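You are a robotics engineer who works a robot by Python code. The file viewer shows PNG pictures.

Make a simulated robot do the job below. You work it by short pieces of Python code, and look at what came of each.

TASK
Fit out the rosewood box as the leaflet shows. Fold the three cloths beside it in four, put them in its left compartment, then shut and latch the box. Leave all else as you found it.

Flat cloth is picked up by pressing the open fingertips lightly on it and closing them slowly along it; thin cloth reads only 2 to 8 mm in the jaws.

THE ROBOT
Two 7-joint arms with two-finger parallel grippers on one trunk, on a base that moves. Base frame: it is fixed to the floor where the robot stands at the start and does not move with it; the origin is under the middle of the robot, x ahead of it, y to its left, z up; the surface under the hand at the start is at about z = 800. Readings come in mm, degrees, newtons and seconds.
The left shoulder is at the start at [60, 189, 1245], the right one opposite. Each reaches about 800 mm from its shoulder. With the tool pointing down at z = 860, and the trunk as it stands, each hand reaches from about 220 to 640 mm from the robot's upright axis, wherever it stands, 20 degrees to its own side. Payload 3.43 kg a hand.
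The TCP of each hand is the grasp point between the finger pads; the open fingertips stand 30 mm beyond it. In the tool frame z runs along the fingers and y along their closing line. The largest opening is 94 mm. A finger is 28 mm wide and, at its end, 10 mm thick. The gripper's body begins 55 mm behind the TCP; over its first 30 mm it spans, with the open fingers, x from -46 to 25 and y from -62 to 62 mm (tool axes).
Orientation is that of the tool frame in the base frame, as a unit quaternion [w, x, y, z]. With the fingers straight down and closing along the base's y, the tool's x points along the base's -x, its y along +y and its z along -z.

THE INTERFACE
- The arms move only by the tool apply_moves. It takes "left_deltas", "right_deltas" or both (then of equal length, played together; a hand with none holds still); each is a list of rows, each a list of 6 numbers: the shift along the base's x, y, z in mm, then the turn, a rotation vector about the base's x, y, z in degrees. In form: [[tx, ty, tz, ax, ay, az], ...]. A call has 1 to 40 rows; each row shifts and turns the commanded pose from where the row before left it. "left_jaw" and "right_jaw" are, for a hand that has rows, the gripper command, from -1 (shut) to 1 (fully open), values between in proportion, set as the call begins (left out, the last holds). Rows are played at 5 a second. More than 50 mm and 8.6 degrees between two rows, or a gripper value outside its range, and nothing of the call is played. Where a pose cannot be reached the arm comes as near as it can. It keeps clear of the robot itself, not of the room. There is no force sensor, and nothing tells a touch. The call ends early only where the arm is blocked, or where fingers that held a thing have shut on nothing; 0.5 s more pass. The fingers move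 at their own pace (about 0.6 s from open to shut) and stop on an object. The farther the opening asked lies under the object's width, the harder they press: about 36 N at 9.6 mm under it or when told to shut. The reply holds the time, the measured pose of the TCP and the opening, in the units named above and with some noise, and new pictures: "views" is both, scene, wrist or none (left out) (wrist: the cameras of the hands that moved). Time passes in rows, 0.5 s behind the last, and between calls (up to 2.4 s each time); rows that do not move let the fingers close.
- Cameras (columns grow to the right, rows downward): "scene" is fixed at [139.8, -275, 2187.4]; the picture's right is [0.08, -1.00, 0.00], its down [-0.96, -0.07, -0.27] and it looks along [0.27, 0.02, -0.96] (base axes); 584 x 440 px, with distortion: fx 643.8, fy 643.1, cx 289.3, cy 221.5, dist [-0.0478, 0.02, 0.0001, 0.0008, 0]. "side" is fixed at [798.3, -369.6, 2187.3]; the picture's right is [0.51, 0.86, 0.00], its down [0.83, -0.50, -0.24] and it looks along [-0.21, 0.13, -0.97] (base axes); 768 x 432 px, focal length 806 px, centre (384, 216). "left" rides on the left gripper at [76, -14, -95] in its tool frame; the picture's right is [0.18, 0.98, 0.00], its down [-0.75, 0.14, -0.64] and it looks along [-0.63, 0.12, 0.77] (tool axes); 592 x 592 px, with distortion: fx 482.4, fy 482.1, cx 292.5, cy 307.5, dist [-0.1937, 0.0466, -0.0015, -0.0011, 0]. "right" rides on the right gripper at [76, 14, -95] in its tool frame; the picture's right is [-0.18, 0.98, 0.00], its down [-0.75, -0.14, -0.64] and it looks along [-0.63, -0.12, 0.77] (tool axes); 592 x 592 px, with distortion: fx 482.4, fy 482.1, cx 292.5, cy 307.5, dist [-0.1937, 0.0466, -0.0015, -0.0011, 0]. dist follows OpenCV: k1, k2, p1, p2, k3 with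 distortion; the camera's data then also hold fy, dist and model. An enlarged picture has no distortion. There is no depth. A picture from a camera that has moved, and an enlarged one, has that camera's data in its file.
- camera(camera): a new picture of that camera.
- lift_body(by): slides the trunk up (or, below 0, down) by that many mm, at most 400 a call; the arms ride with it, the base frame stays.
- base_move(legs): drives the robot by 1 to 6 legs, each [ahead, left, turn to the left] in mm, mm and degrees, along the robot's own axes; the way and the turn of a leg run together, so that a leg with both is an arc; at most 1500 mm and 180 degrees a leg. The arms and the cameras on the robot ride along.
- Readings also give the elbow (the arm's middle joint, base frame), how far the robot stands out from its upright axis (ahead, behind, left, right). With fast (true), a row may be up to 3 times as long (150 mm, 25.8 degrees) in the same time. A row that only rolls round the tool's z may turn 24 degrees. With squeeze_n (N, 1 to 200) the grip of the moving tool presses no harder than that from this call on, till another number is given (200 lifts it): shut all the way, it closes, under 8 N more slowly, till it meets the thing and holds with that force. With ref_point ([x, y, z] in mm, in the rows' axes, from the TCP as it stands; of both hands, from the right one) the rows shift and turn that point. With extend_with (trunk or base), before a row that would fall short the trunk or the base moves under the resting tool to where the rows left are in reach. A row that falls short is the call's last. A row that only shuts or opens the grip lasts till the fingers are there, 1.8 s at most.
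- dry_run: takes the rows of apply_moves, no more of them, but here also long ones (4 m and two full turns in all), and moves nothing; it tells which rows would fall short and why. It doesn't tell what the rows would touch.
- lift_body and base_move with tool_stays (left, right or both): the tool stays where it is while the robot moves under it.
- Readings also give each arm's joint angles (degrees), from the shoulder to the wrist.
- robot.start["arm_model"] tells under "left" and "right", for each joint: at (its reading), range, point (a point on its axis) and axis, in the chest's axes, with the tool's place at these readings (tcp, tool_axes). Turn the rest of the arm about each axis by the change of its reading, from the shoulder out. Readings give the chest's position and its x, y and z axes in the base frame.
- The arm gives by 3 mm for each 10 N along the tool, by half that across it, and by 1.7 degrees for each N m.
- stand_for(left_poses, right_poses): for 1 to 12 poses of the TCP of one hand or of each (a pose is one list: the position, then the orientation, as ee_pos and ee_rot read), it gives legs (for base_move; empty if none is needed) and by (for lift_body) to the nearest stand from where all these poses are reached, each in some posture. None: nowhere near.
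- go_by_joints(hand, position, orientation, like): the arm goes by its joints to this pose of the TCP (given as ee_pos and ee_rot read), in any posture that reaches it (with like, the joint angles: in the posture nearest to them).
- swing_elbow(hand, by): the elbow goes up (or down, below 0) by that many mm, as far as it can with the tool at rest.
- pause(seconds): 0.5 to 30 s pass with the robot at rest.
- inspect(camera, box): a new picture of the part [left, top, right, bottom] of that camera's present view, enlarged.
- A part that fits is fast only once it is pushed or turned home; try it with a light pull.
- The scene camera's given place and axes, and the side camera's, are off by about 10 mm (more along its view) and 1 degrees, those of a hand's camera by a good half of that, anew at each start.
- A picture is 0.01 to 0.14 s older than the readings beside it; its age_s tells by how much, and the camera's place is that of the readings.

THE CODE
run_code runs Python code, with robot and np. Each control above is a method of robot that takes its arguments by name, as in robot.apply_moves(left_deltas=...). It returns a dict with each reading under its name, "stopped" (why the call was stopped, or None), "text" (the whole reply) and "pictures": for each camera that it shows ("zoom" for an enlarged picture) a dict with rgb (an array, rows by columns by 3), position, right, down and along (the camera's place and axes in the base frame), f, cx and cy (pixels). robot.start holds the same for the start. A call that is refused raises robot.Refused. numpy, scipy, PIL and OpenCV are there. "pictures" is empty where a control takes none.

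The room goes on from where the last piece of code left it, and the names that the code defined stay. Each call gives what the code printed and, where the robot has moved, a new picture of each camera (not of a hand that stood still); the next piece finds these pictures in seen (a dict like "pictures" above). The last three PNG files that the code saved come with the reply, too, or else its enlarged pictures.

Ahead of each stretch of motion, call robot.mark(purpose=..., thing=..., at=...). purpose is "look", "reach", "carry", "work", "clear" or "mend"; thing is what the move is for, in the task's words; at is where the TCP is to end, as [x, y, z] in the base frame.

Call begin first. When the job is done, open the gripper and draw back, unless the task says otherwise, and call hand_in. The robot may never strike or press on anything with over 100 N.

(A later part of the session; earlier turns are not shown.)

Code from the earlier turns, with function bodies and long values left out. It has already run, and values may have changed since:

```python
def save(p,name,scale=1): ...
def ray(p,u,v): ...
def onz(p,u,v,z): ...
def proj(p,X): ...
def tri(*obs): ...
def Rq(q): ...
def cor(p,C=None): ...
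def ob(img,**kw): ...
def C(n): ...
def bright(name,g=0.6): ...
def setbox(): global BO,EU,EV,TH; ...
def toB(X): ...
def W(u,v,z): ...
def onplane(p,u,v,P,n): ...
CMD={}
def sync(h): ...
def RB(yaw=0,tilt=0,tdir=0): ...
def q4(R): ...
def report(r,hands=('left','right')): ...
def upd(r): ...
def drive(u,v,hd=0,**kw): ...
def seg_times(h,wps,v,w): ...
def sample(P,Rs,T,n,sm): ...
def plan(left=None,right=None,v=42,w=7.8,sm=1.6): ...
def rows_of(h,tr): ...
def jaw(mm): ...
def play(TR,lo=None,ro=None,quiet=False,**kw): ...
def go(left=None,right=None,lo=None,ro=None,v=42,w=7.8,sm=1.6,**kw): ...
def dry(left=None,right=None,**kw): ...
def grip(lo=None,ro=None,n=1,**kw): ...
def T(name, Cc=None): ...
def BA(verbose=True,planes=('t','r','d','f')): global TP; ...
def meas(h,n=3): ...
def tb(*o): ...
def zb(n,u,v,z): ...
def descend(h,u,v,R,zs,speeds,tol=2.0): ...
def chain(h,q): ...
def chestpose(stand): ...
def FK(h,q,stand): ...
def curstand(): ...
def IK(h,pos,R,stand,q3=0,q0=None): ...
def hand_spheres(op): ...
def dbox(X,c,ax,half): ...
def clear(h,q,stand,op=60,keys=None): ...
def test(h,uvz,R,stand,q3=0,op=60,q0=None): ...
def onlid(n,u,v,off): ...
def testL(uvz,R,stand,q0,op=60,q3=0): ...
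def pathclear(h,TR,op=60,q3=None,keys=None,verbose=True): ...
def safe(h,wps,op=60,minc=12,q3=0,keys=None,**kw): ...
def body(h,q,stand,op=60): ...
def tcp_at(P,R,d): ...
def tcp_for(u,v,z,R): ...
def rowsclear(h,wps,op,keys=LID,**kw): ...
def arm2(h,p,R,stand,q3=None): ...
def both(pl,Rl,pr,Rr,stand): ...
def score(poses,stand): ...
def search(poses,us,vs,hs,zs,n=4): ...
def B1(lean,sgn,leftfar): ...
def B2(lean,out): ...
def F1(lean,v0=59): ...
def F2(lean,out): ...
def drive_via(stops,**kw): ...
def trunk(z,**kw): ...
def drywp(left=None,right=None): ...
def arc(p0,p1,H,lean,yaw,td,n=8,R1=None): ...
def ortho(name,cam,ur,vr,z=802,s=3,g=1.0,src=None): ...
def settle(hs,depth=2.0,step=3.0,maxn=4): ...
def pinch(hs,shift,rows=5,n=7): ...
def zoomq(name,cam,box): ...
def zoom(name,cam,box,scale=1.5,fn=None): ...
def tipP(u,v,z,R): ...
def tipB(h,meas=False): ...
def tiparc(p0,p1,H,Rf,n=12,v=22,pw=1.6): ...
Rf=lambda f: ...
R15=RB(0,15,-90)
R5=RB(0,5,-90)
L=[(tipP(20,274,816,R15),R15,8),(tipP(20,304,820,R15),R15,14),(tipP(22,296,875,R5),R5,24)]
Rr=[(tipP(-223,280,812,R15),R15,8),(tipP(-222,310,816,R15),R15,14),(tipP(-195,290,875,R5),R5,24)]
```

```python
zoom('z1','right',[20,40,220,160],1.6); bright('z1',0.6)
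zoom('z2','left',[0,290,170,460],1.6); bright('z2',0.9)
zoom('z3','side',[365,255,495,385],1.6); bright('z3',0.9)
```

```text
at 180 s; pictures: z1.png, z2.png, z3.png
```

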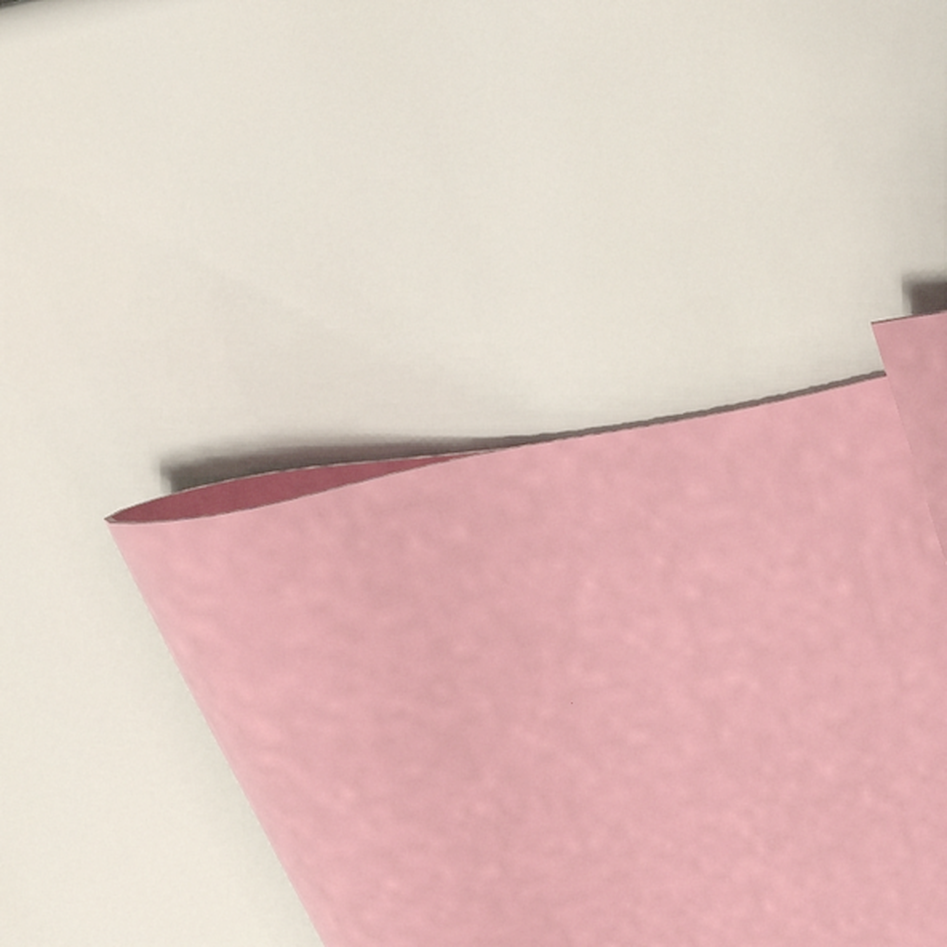

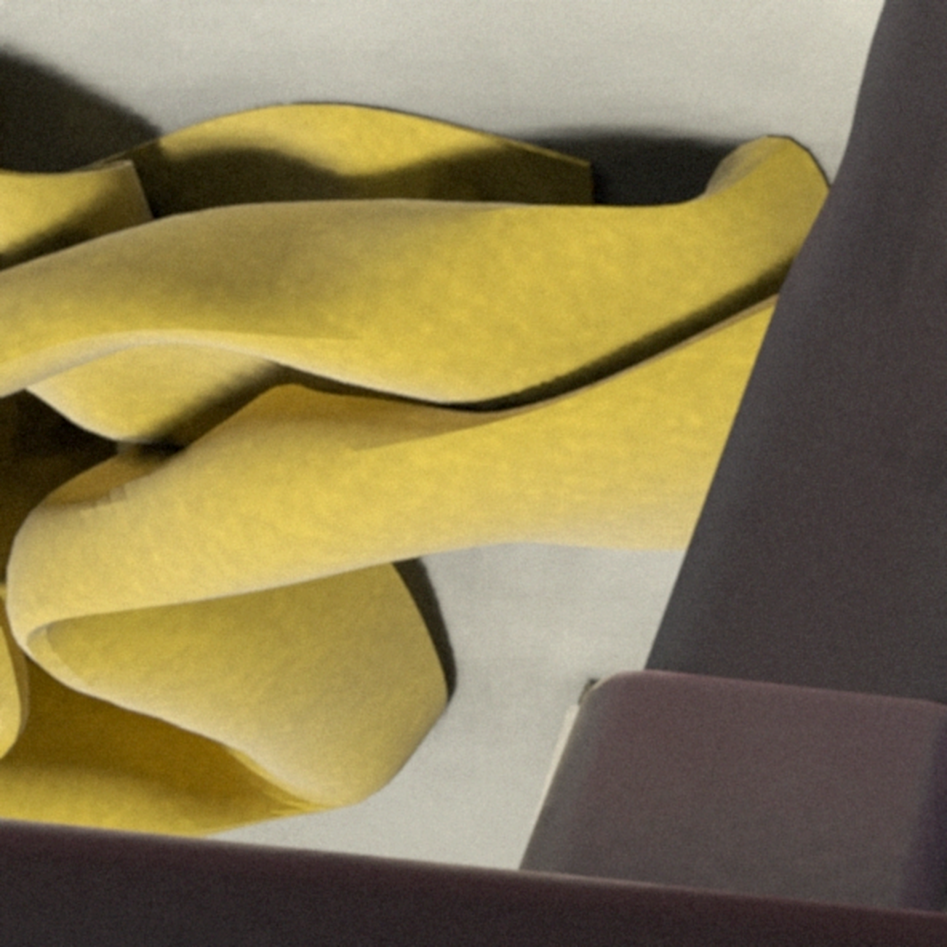

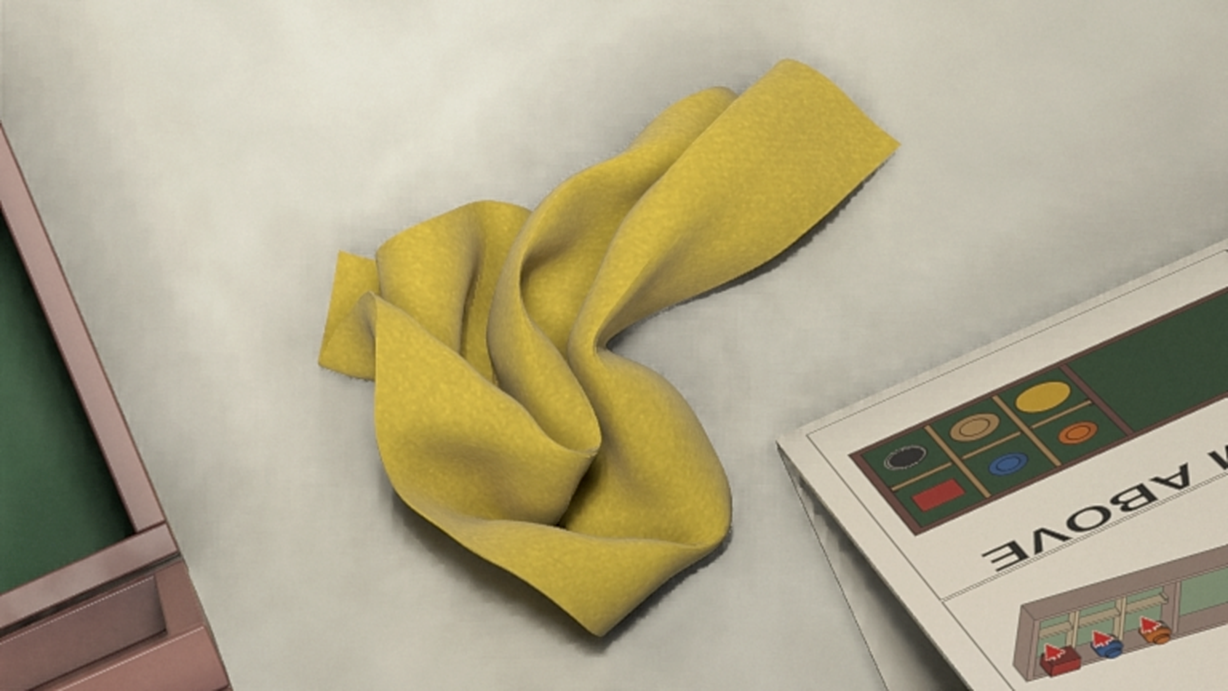

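```python
R0=RB(0)
L=[(tipP(21,250,862,R0),R0,30),(tipP(20,208,826,R0),R0,20)]
Rr=[(tipP(-212,250,858,R0),R0,30),(tipP(-222,211,820,R0),R0,20)]
if drywp(left=L,right=Rr):
    robot.mark(purpose='mend',thing='pink cloth',at=[float(x) for x in L[-1][0]])
    go(left=L,right=Rr,lo=32,ro=32)
    ortho('o1','left',(-30,70),(160,260),s=8,z=808,g=0.8)
    ortho('o2','right',(-270,-170),(160,260),s=8,z=803,g=0.6)
```

```text
every row is in reach
left B [ 20.1 207.8 855. ] err [ 0.1 -0.2 -1. ] [-0.2  0.1 -0.1] open 32.9 q [-1.3 53.3 25.4 71.9  0.6 29.2 27.9] elbowB [-125.7  286.7 1280.1]
right B [-221.5  210.9  849.8] err [ 0.5 -0.2 -0.2] [0.  0.1 0.1] open 32.9 q [-47.6  38.2  39.6  90.    0.   12.2  20.4] elbowB [-307.8  179.9 1313. ]
t 181.9 baseB [-519.6  282.1] -27.0 chest z 1187.9
at 182 s; pictures: scene, right, left, side, o1.png, o2.png
```

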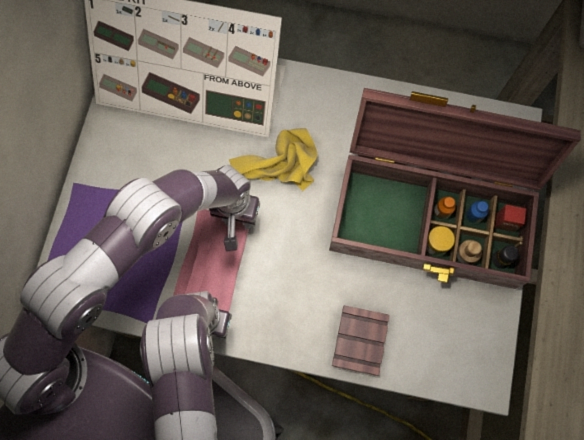

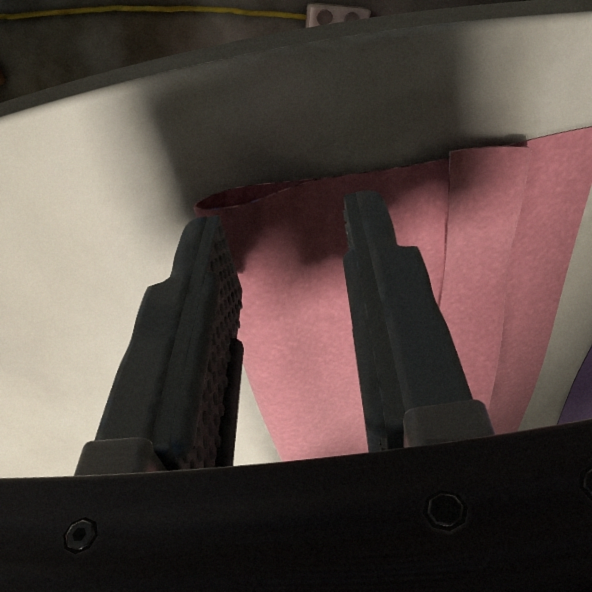

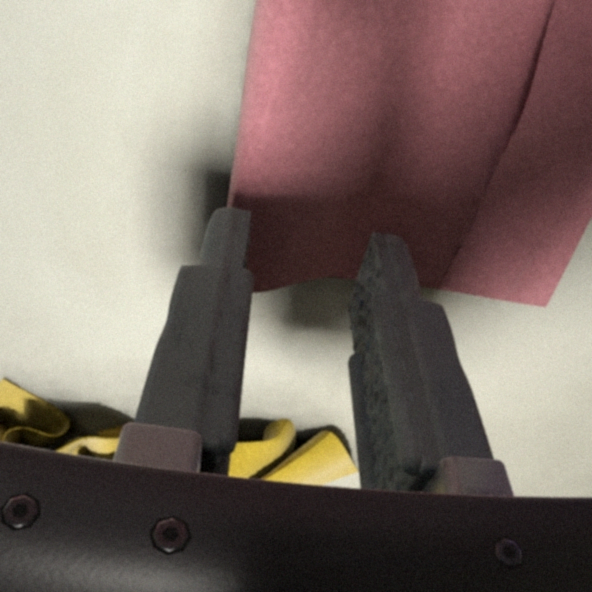

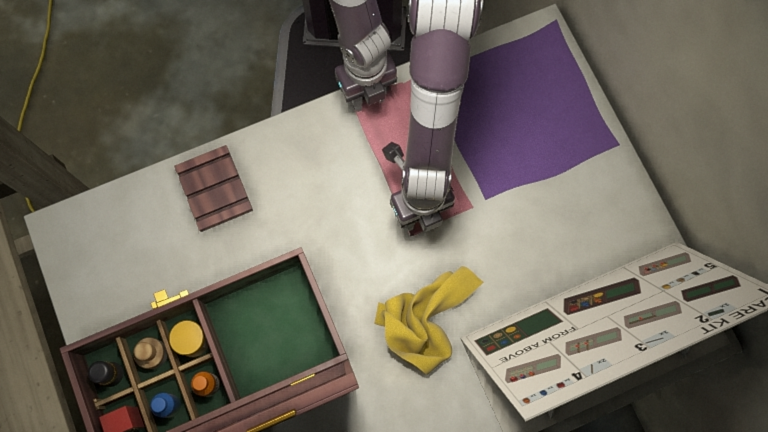

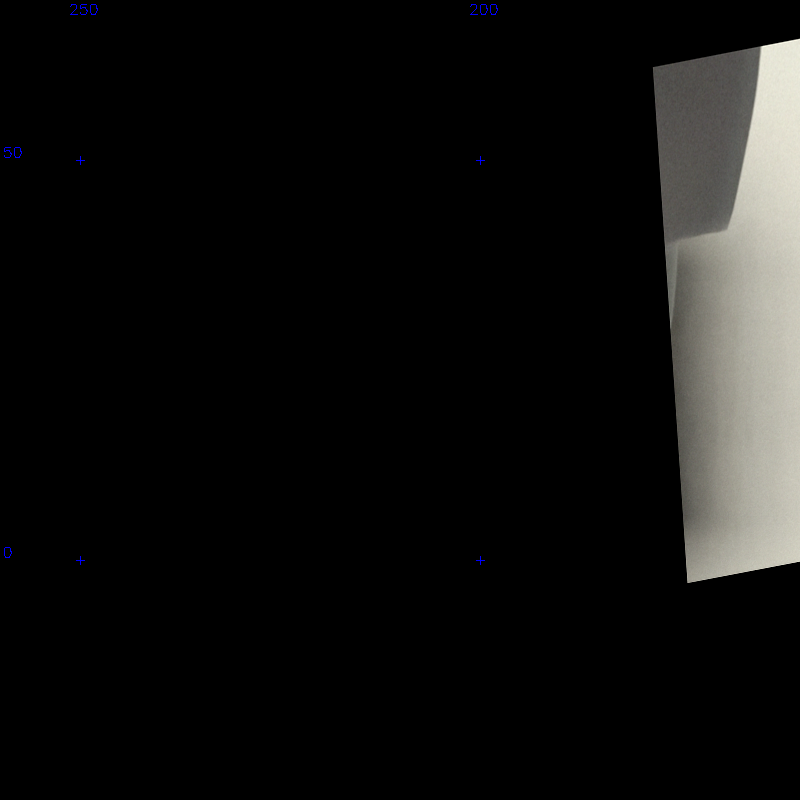

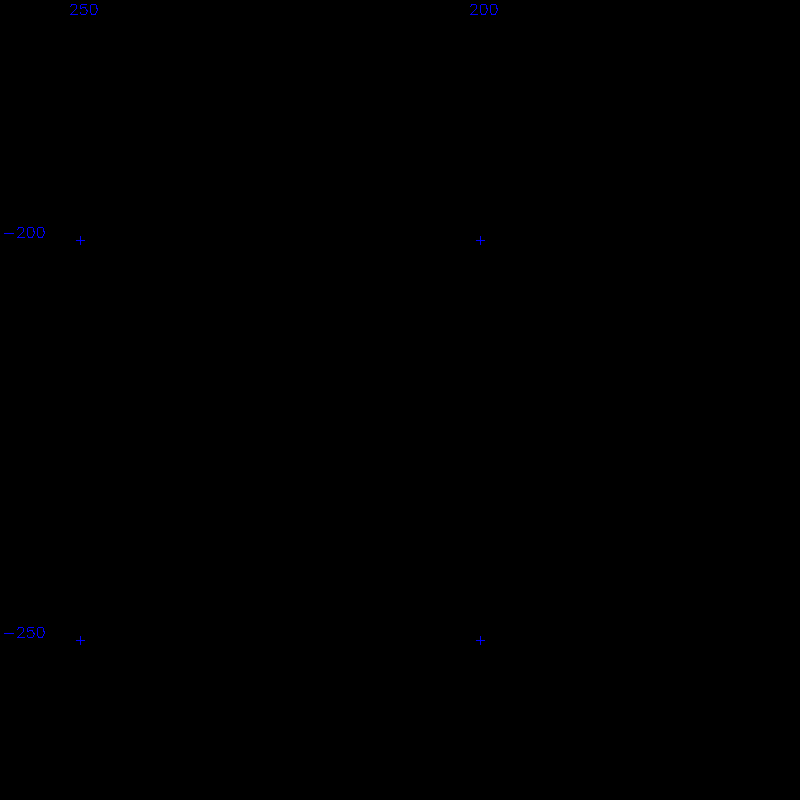

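```python
zoom('z1','right',[170,110,400,300],1.6); bright('z1',0.5)
zoom('zl','left',[100,100,500,400],1.0); zoom('zr','right',[100,60,500,360],1.0)
try:
    ortho('o1','left',(-30,70),(160,260),s=8,z=812,g=0.8,src='zl')
    ortho('o2','right',(-270,-170),(160,260),s=8,z=806,g=0.6,src='zr')
except Exception as e: print('ERR',e)
zoom('z1','right',[170,110,400,300],1.6); bright('z1',0.5)
```

```text
at 182 s; pictures: o1.png, o2.png, z1.png
```

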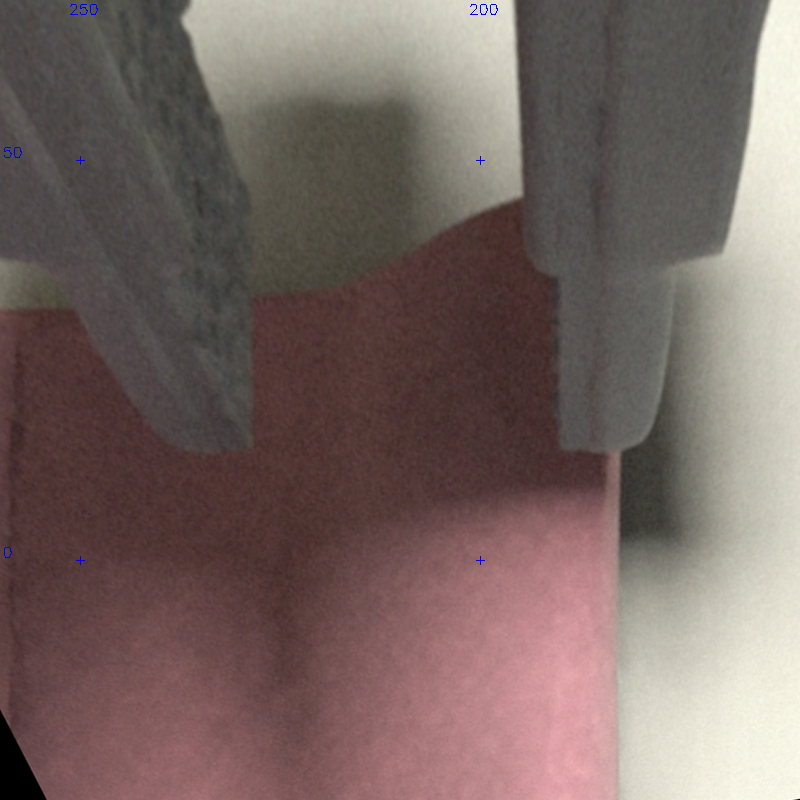

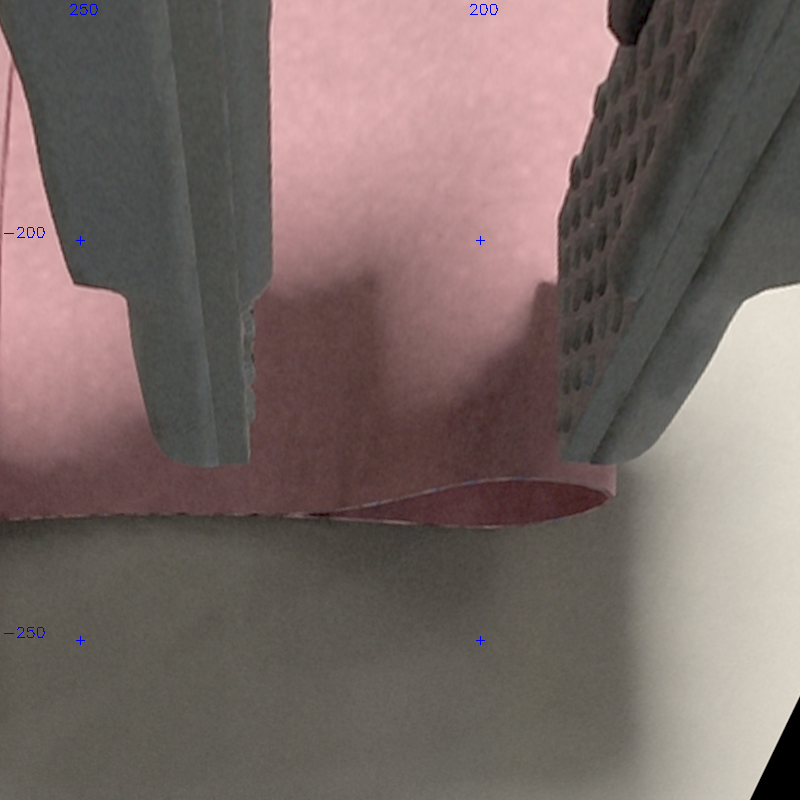

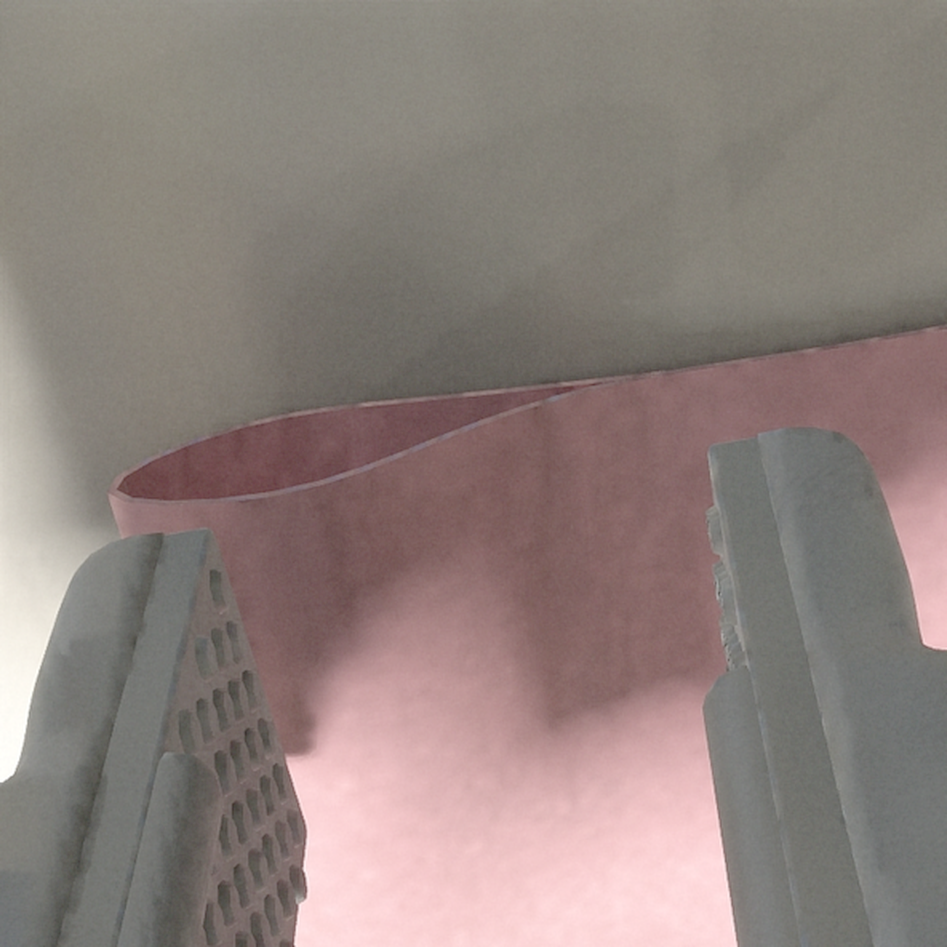

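```python
def hortho(name,cam,ur,vr,z,s=6,g=0.7):
    zoom(name+'_h',cam,[0,0,592,592],1.0,fn='/tmp/_z.png')
    ortho(name,cam,ur,vr,s=s,z=z,g=g,src=name+'_h')
hortho('o1','left',(-90,60),(170,330),809,s=6,g=0.8)
hortho('o2','right',(-260,-110),(170,330),803,s=6,g=0.7)
```

```text
at 182 s; pictures: o1.png, o2.png
```

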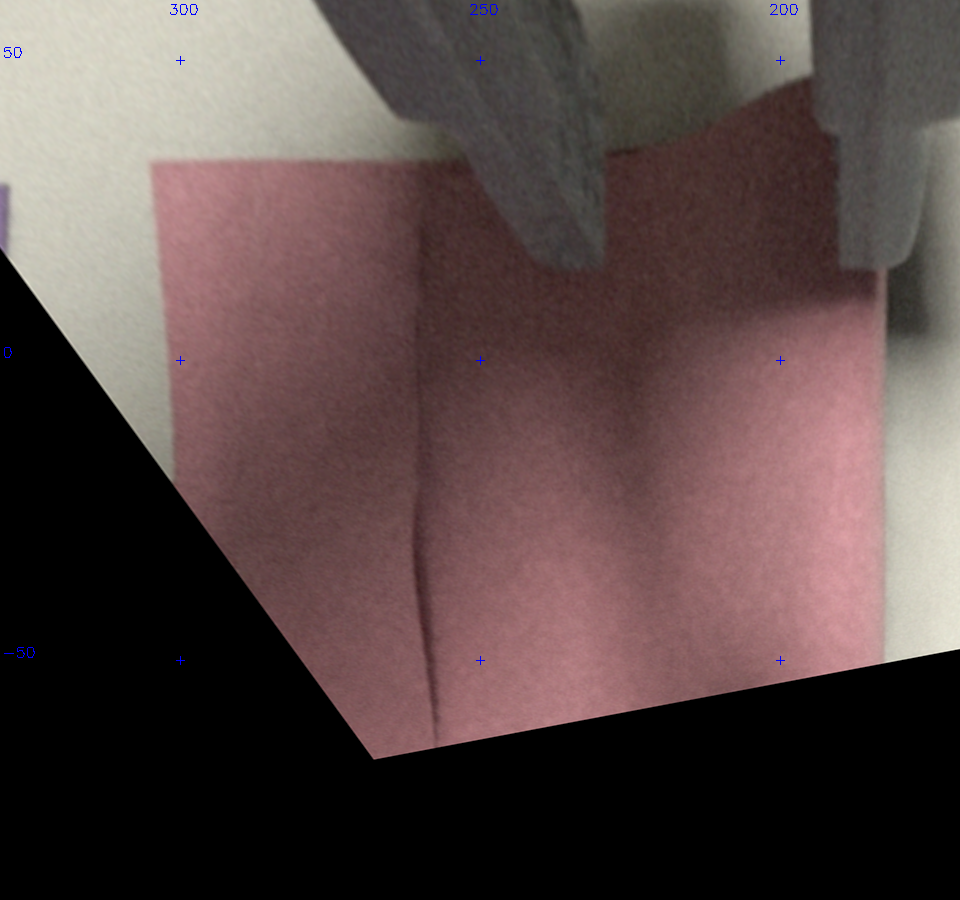

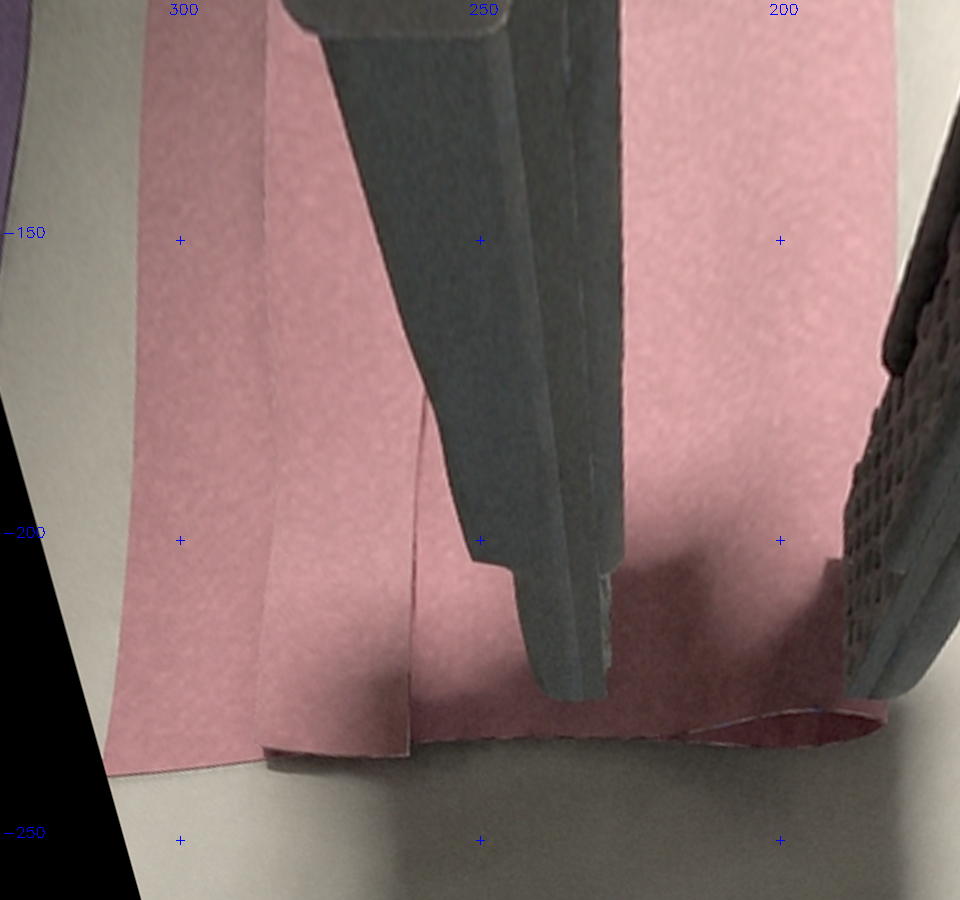

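```python
Rt=RB(0,2.5,90)
L=[(tipP(-8,246,824,Rt),Rt,18),(tipP(-12,253,814,Rt),Rt,8),(tipP(-12,253,806,Rt),Rt,4)]
Rr=[(tipP(-208,246,818,Rt),Rt,18),(tipP(-205,253.5,808,Rt),Rt,8),(tipP(-205,253.5,800,Rt),Rt,4)]
if drywp(left=L,right=Rr):
    robot.mark(purpose='mend',thing='pink cloth',at=[float(x) for x in L[-1][0]])
    go(left=L,right=Rr,lo=14,ro=14,sm=1.0)
    settle(['left','right'],depth=1.7)
    zoom('z1','left',[150,80,450,330],1.2); bright('z1',0.6)
    zoom('z2','right',[150,80,450,330],1.2); bright('z2',0.55)
```

```text
every row is in reach
left B [-11.8 251.8 836.3] err [0.2 0.1 0.3] [-0.2  0.2  0.1] open 14.0 q [ 0.9 49.4 31.1 79.2 -5.5 21.5 31.4] elbowB [-126.4  299.6 1284.1]
right B [-205.2  252.8  831. ] err [-0.1  0.6  1. ] [-0.2  0.1  0. ] open 14.0 q [-51.5  44.9  37.4  82.4   8.3  14.5  16.3] elbowB [-302.6  201.  1287.9]
t 183.9 baseB [-519.6  282. ] -27.0 chest z 1188.0
{'left': (836.1, np.float64(1.7)), 'right': (830.8, np.float64(1.8))}
at 185 s; pictures: scene, right, left, side, z1.png, z2.png
```

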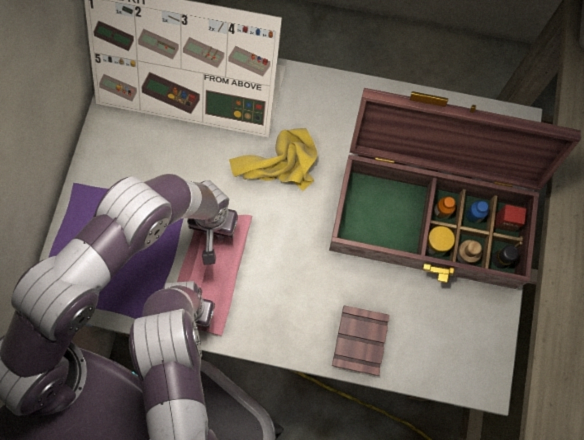

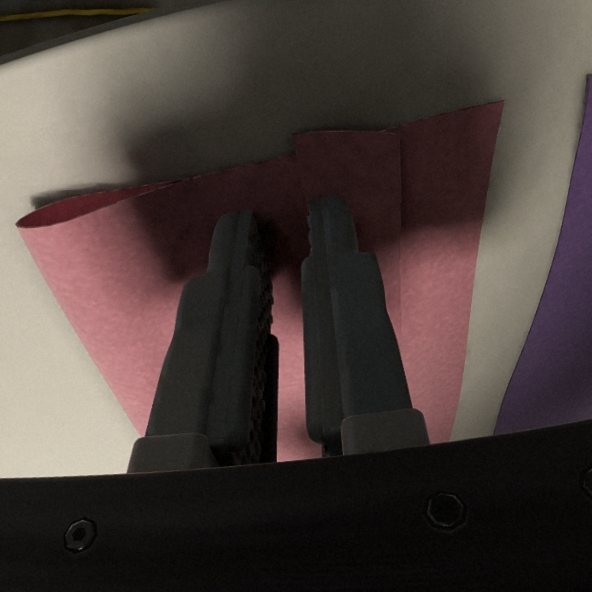

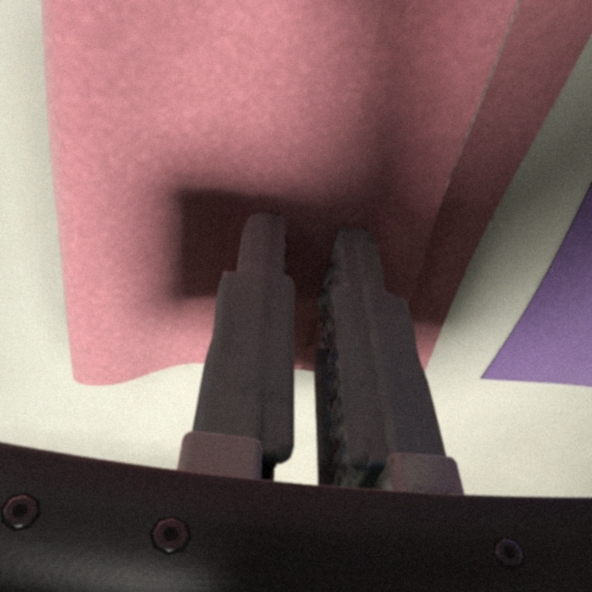

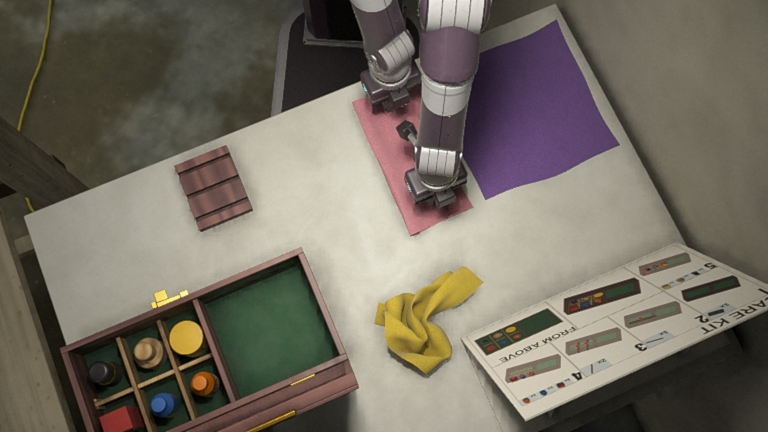

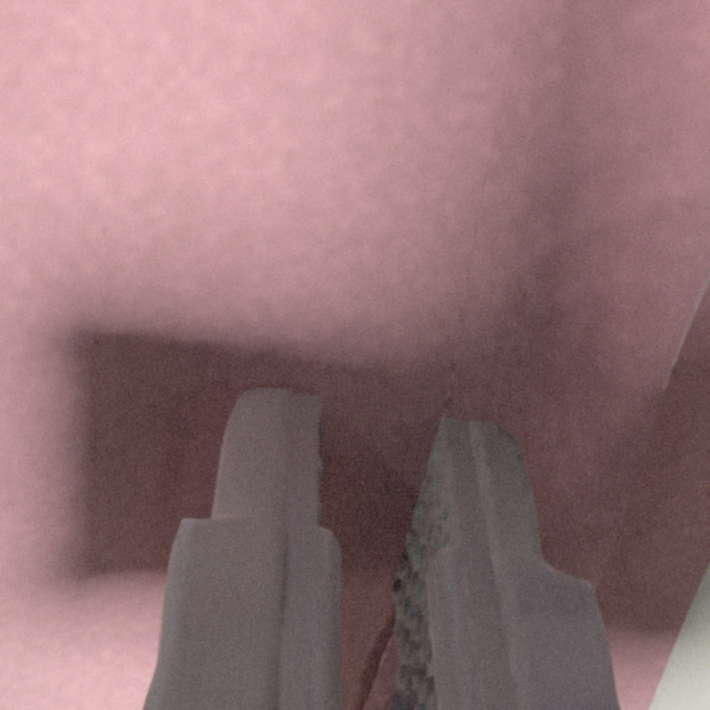

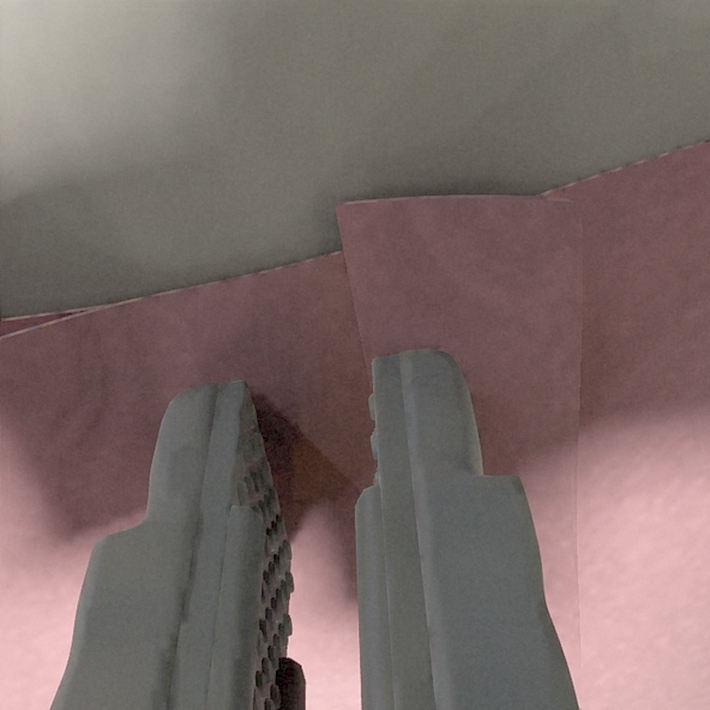

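```python
def shift(hs,d,n=2,**kw):
    a={}
    for h in hs:
        p,R=CMD[h][0],CMD[h][1]
        a[h]=[(np.array(p)+np.array(d),R,max(np.linalg.norm(d)/n,0.5))]
    return go(sm=1.0,**a,**kw)
shift(['left','right'],8*EV,n=1,lo=30,ro=30)
zoom('z1','left',[200,30,560,400],1.2); bright('z1',0.6)
zoom('z2','right',[170,50,530,400],1.2); bright('z2',0.55)
```

```text
left B [-11.5 258.8 836.2] err [ 0.4 -0.9  1.8] [-0.7 -0.2  0. ] open 30.1 q [ 1.9 48.7 31.7 80.  -5.5 20.2 30.5] elbowB [-124.9  304.1 1285.1]
right B [-204.8  259.8  831. ] err [ 0.1 -0.4  2. ] [-0.2 -0.   0. ] open 30.1 q [-52.4  45.3  36.9  81.9   7.9  14.9  17.5] elbowB [-304.2  205.7 1286.8]
t 186.0 baseB [-519.6  282. ] -27.0 chest z 1187.9
at 186 s; pictures: scene, right, left, side, z1.png, z2.png
```

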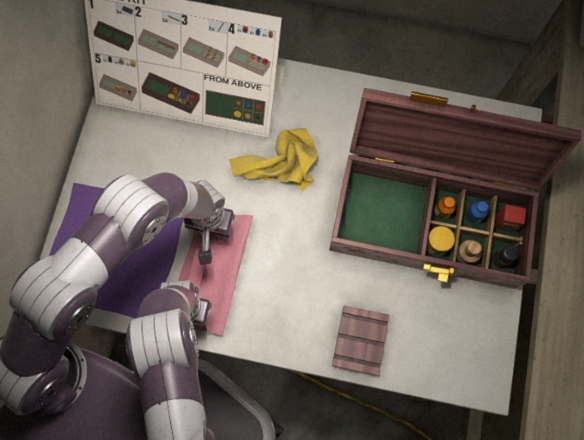

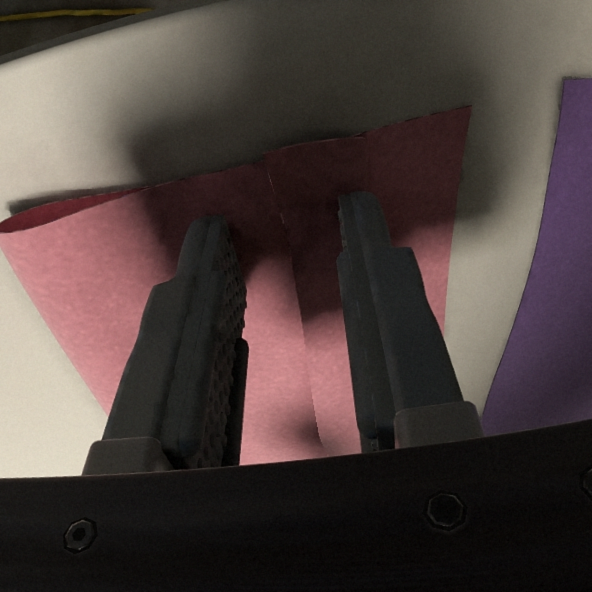

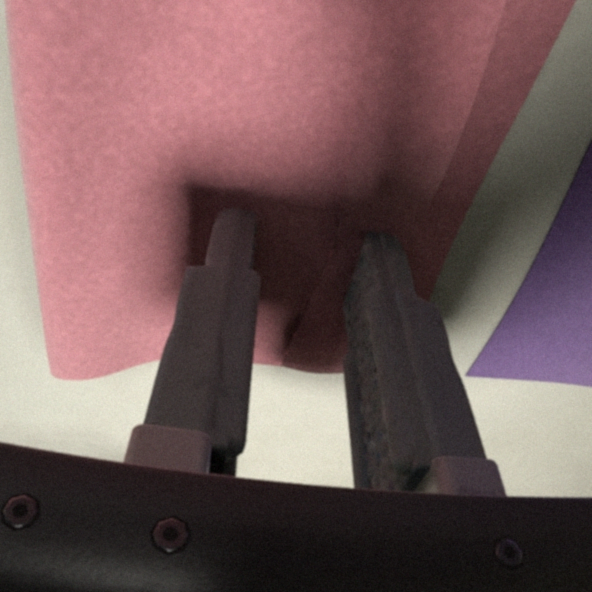

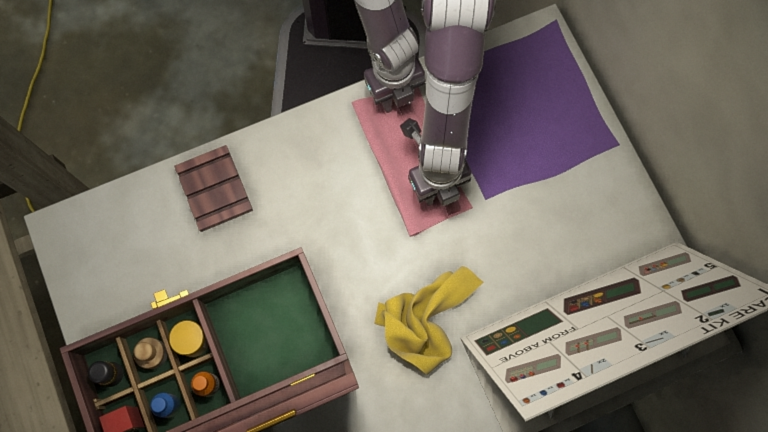

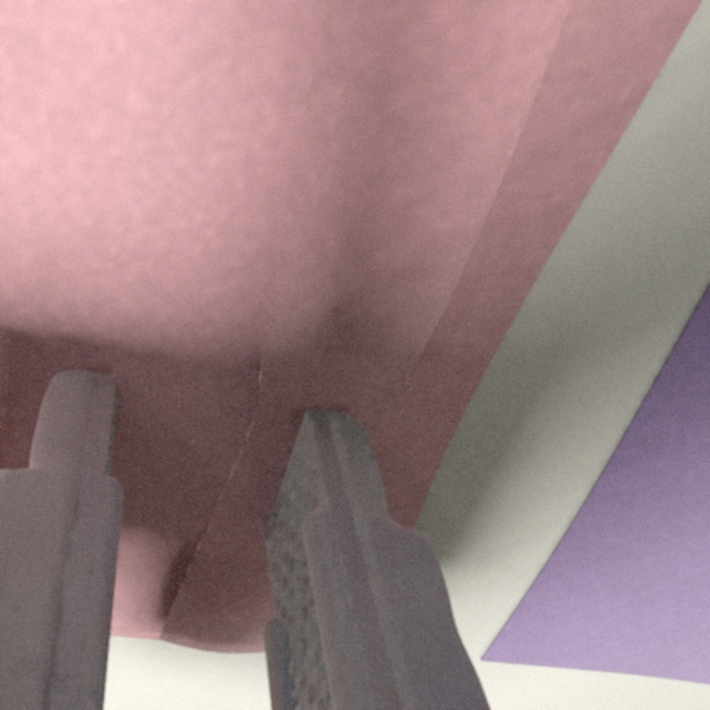

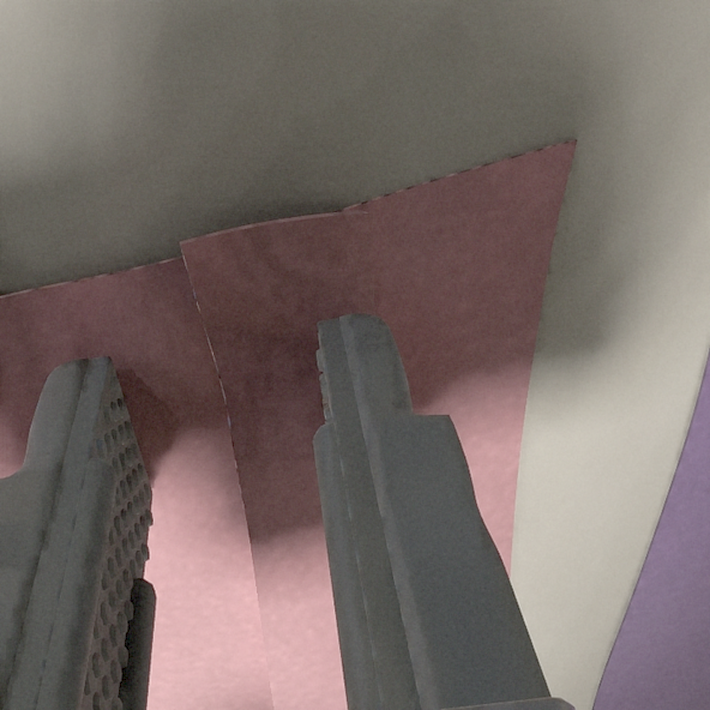

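```python
hortho('o1','left',(-70,60),(200,330),809,s=5,g=0.6)
hortho('o2','right',(-260,-150),(200,330),803,s=5,g=0.5)
```

```text
at 186 s; pictures: o1.png, o2.png
```

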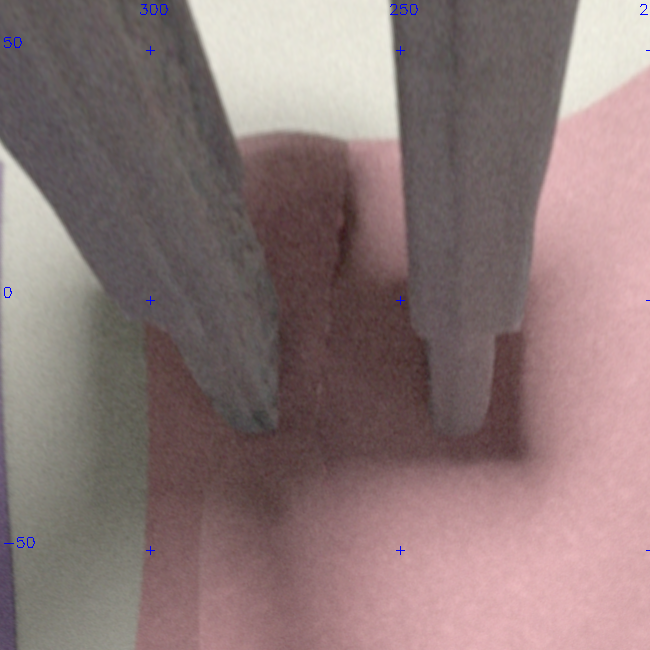

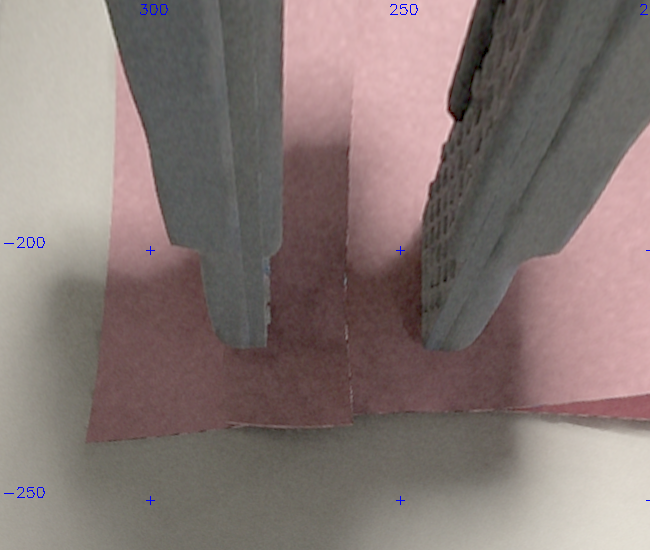

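```python
Rt=RB(0,0.4,90)
zl=806.1; zr=800.8
L=[(tipP(-12,259,zl+8,Rt),Rt,6)]
Rr=[(tipP(-205,260,zr+8,Rt),Rt,6)]
robot.mark(purpose='mend',thing='pink cloth',at=[float(x) for x in tipP(-12,238.5,zl,Rt)])
go(left=L,right=Rr,sm=0.6,quiet=True)
L=[(tipP(-12,240,zl+15,Rt),Rt,12),(tipP(-12,238.5,zl+6,Rt),Rt,6),(tipP(-12,238.5,zl-4.5,Rt),Rt,4)]
Rr=[(tipP(-205,238,zr+15,Rt),Rt,12),(tipP(-205,236,zr+6,Rt),Rt,6),(tipP(-205,236,zr-4.5,Rt),Rt,4)]
go(left=L,right=Rr,lo=46,ro=46,sm=0.8)
hortho('o1','left',(-70,60),(200,330),809,s=5,g=0.6)
hortho('o2','right',(-260,-150),(200,330),803,s=5,g=0.5)
```

```text
left B [-12.3 237.9 835.7] err [-0.4 -0.3  4.1] [0.1 0.1 0.2] open 46.0 q [ 0.1 50.4 30.5 78.2 -1.  21.4 28.2] elbowB [-126.7  294.7 1281. ]
right B [-205.3  236.1  830.5] err [-0.2  0.3  4.2] [-0.1 -0.2  0.2] open 46.0 q [-50.1  45.1  36.9  83.5   0.8  14.3  22. ] elbowB [-299.8  195.3 1288.9]
t 189.4 baseB [-519.6  282.1] -27.0 chest z 1188.7
at 189 s; pictures: scene, right, left, side, o1.png, o2.png
```

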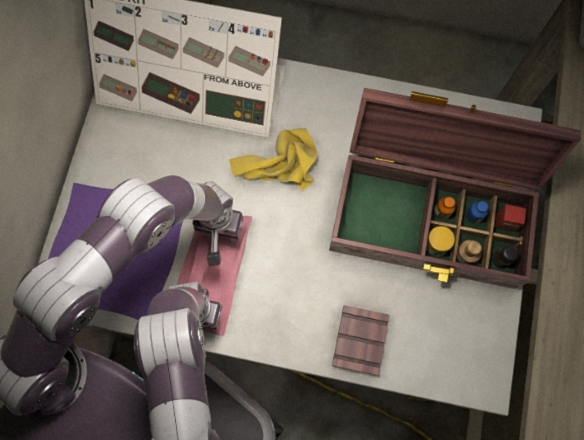

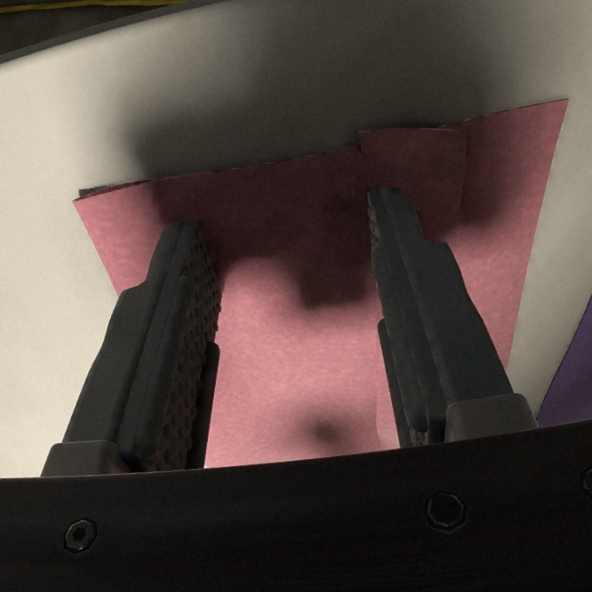

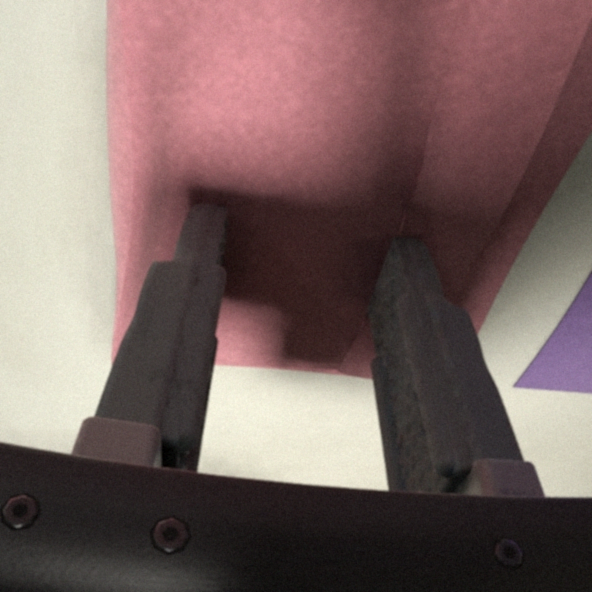

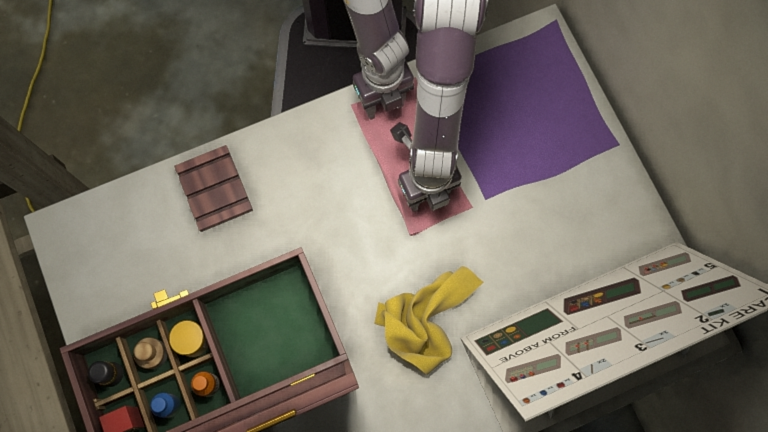

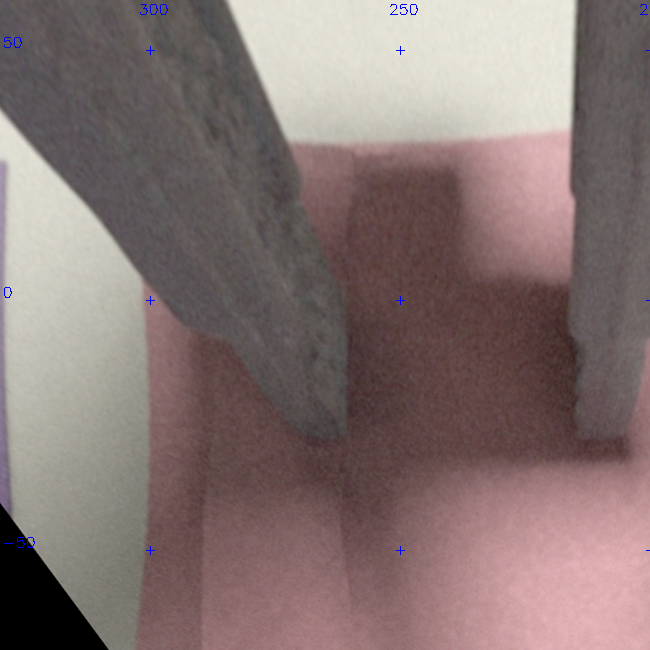

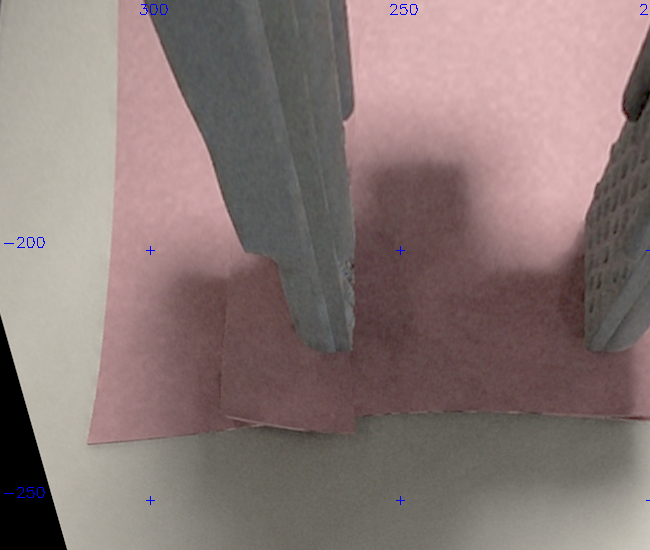

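```python
shift(['left','right'],5*EV,n=1,lo=56,ro=56,squeeze_n=40,quiet=True)
shift(['left','right'],7*EV,n=1,lo=70,ro=70)
hortho('o1','left',(-70,60),(200,330),809,s=5,g=0.6)
hortho('o2','right',(-260,-150),(200,330),803,s=5,g=0.5)
```

```text
left B [-11.7 247.8 835.9] err [ 0.  -2.5  4.3] [-0.1 -0.2 -0.3] open 69.2 q [ 1.4 49.4 31.2 79.4 -1.2 20.1 26.7] elbowB [-125.3  301.1 1283. ]
right B [-205.1  246.6  830.3] err [-0.3 -1.2  4. ] [-0.2  0.2  0.3] open 69.7 q [-51.6  45.8  36.2  82.5   0.8  15.5  23.4] elbowB [-300.8  203.  1287. ]
t 191.5 baseB [-519.6  282.1] -27.0 chest z 1188.0
at 192 s; pictures: scene, right, left, side, o1.png, o2.png
```

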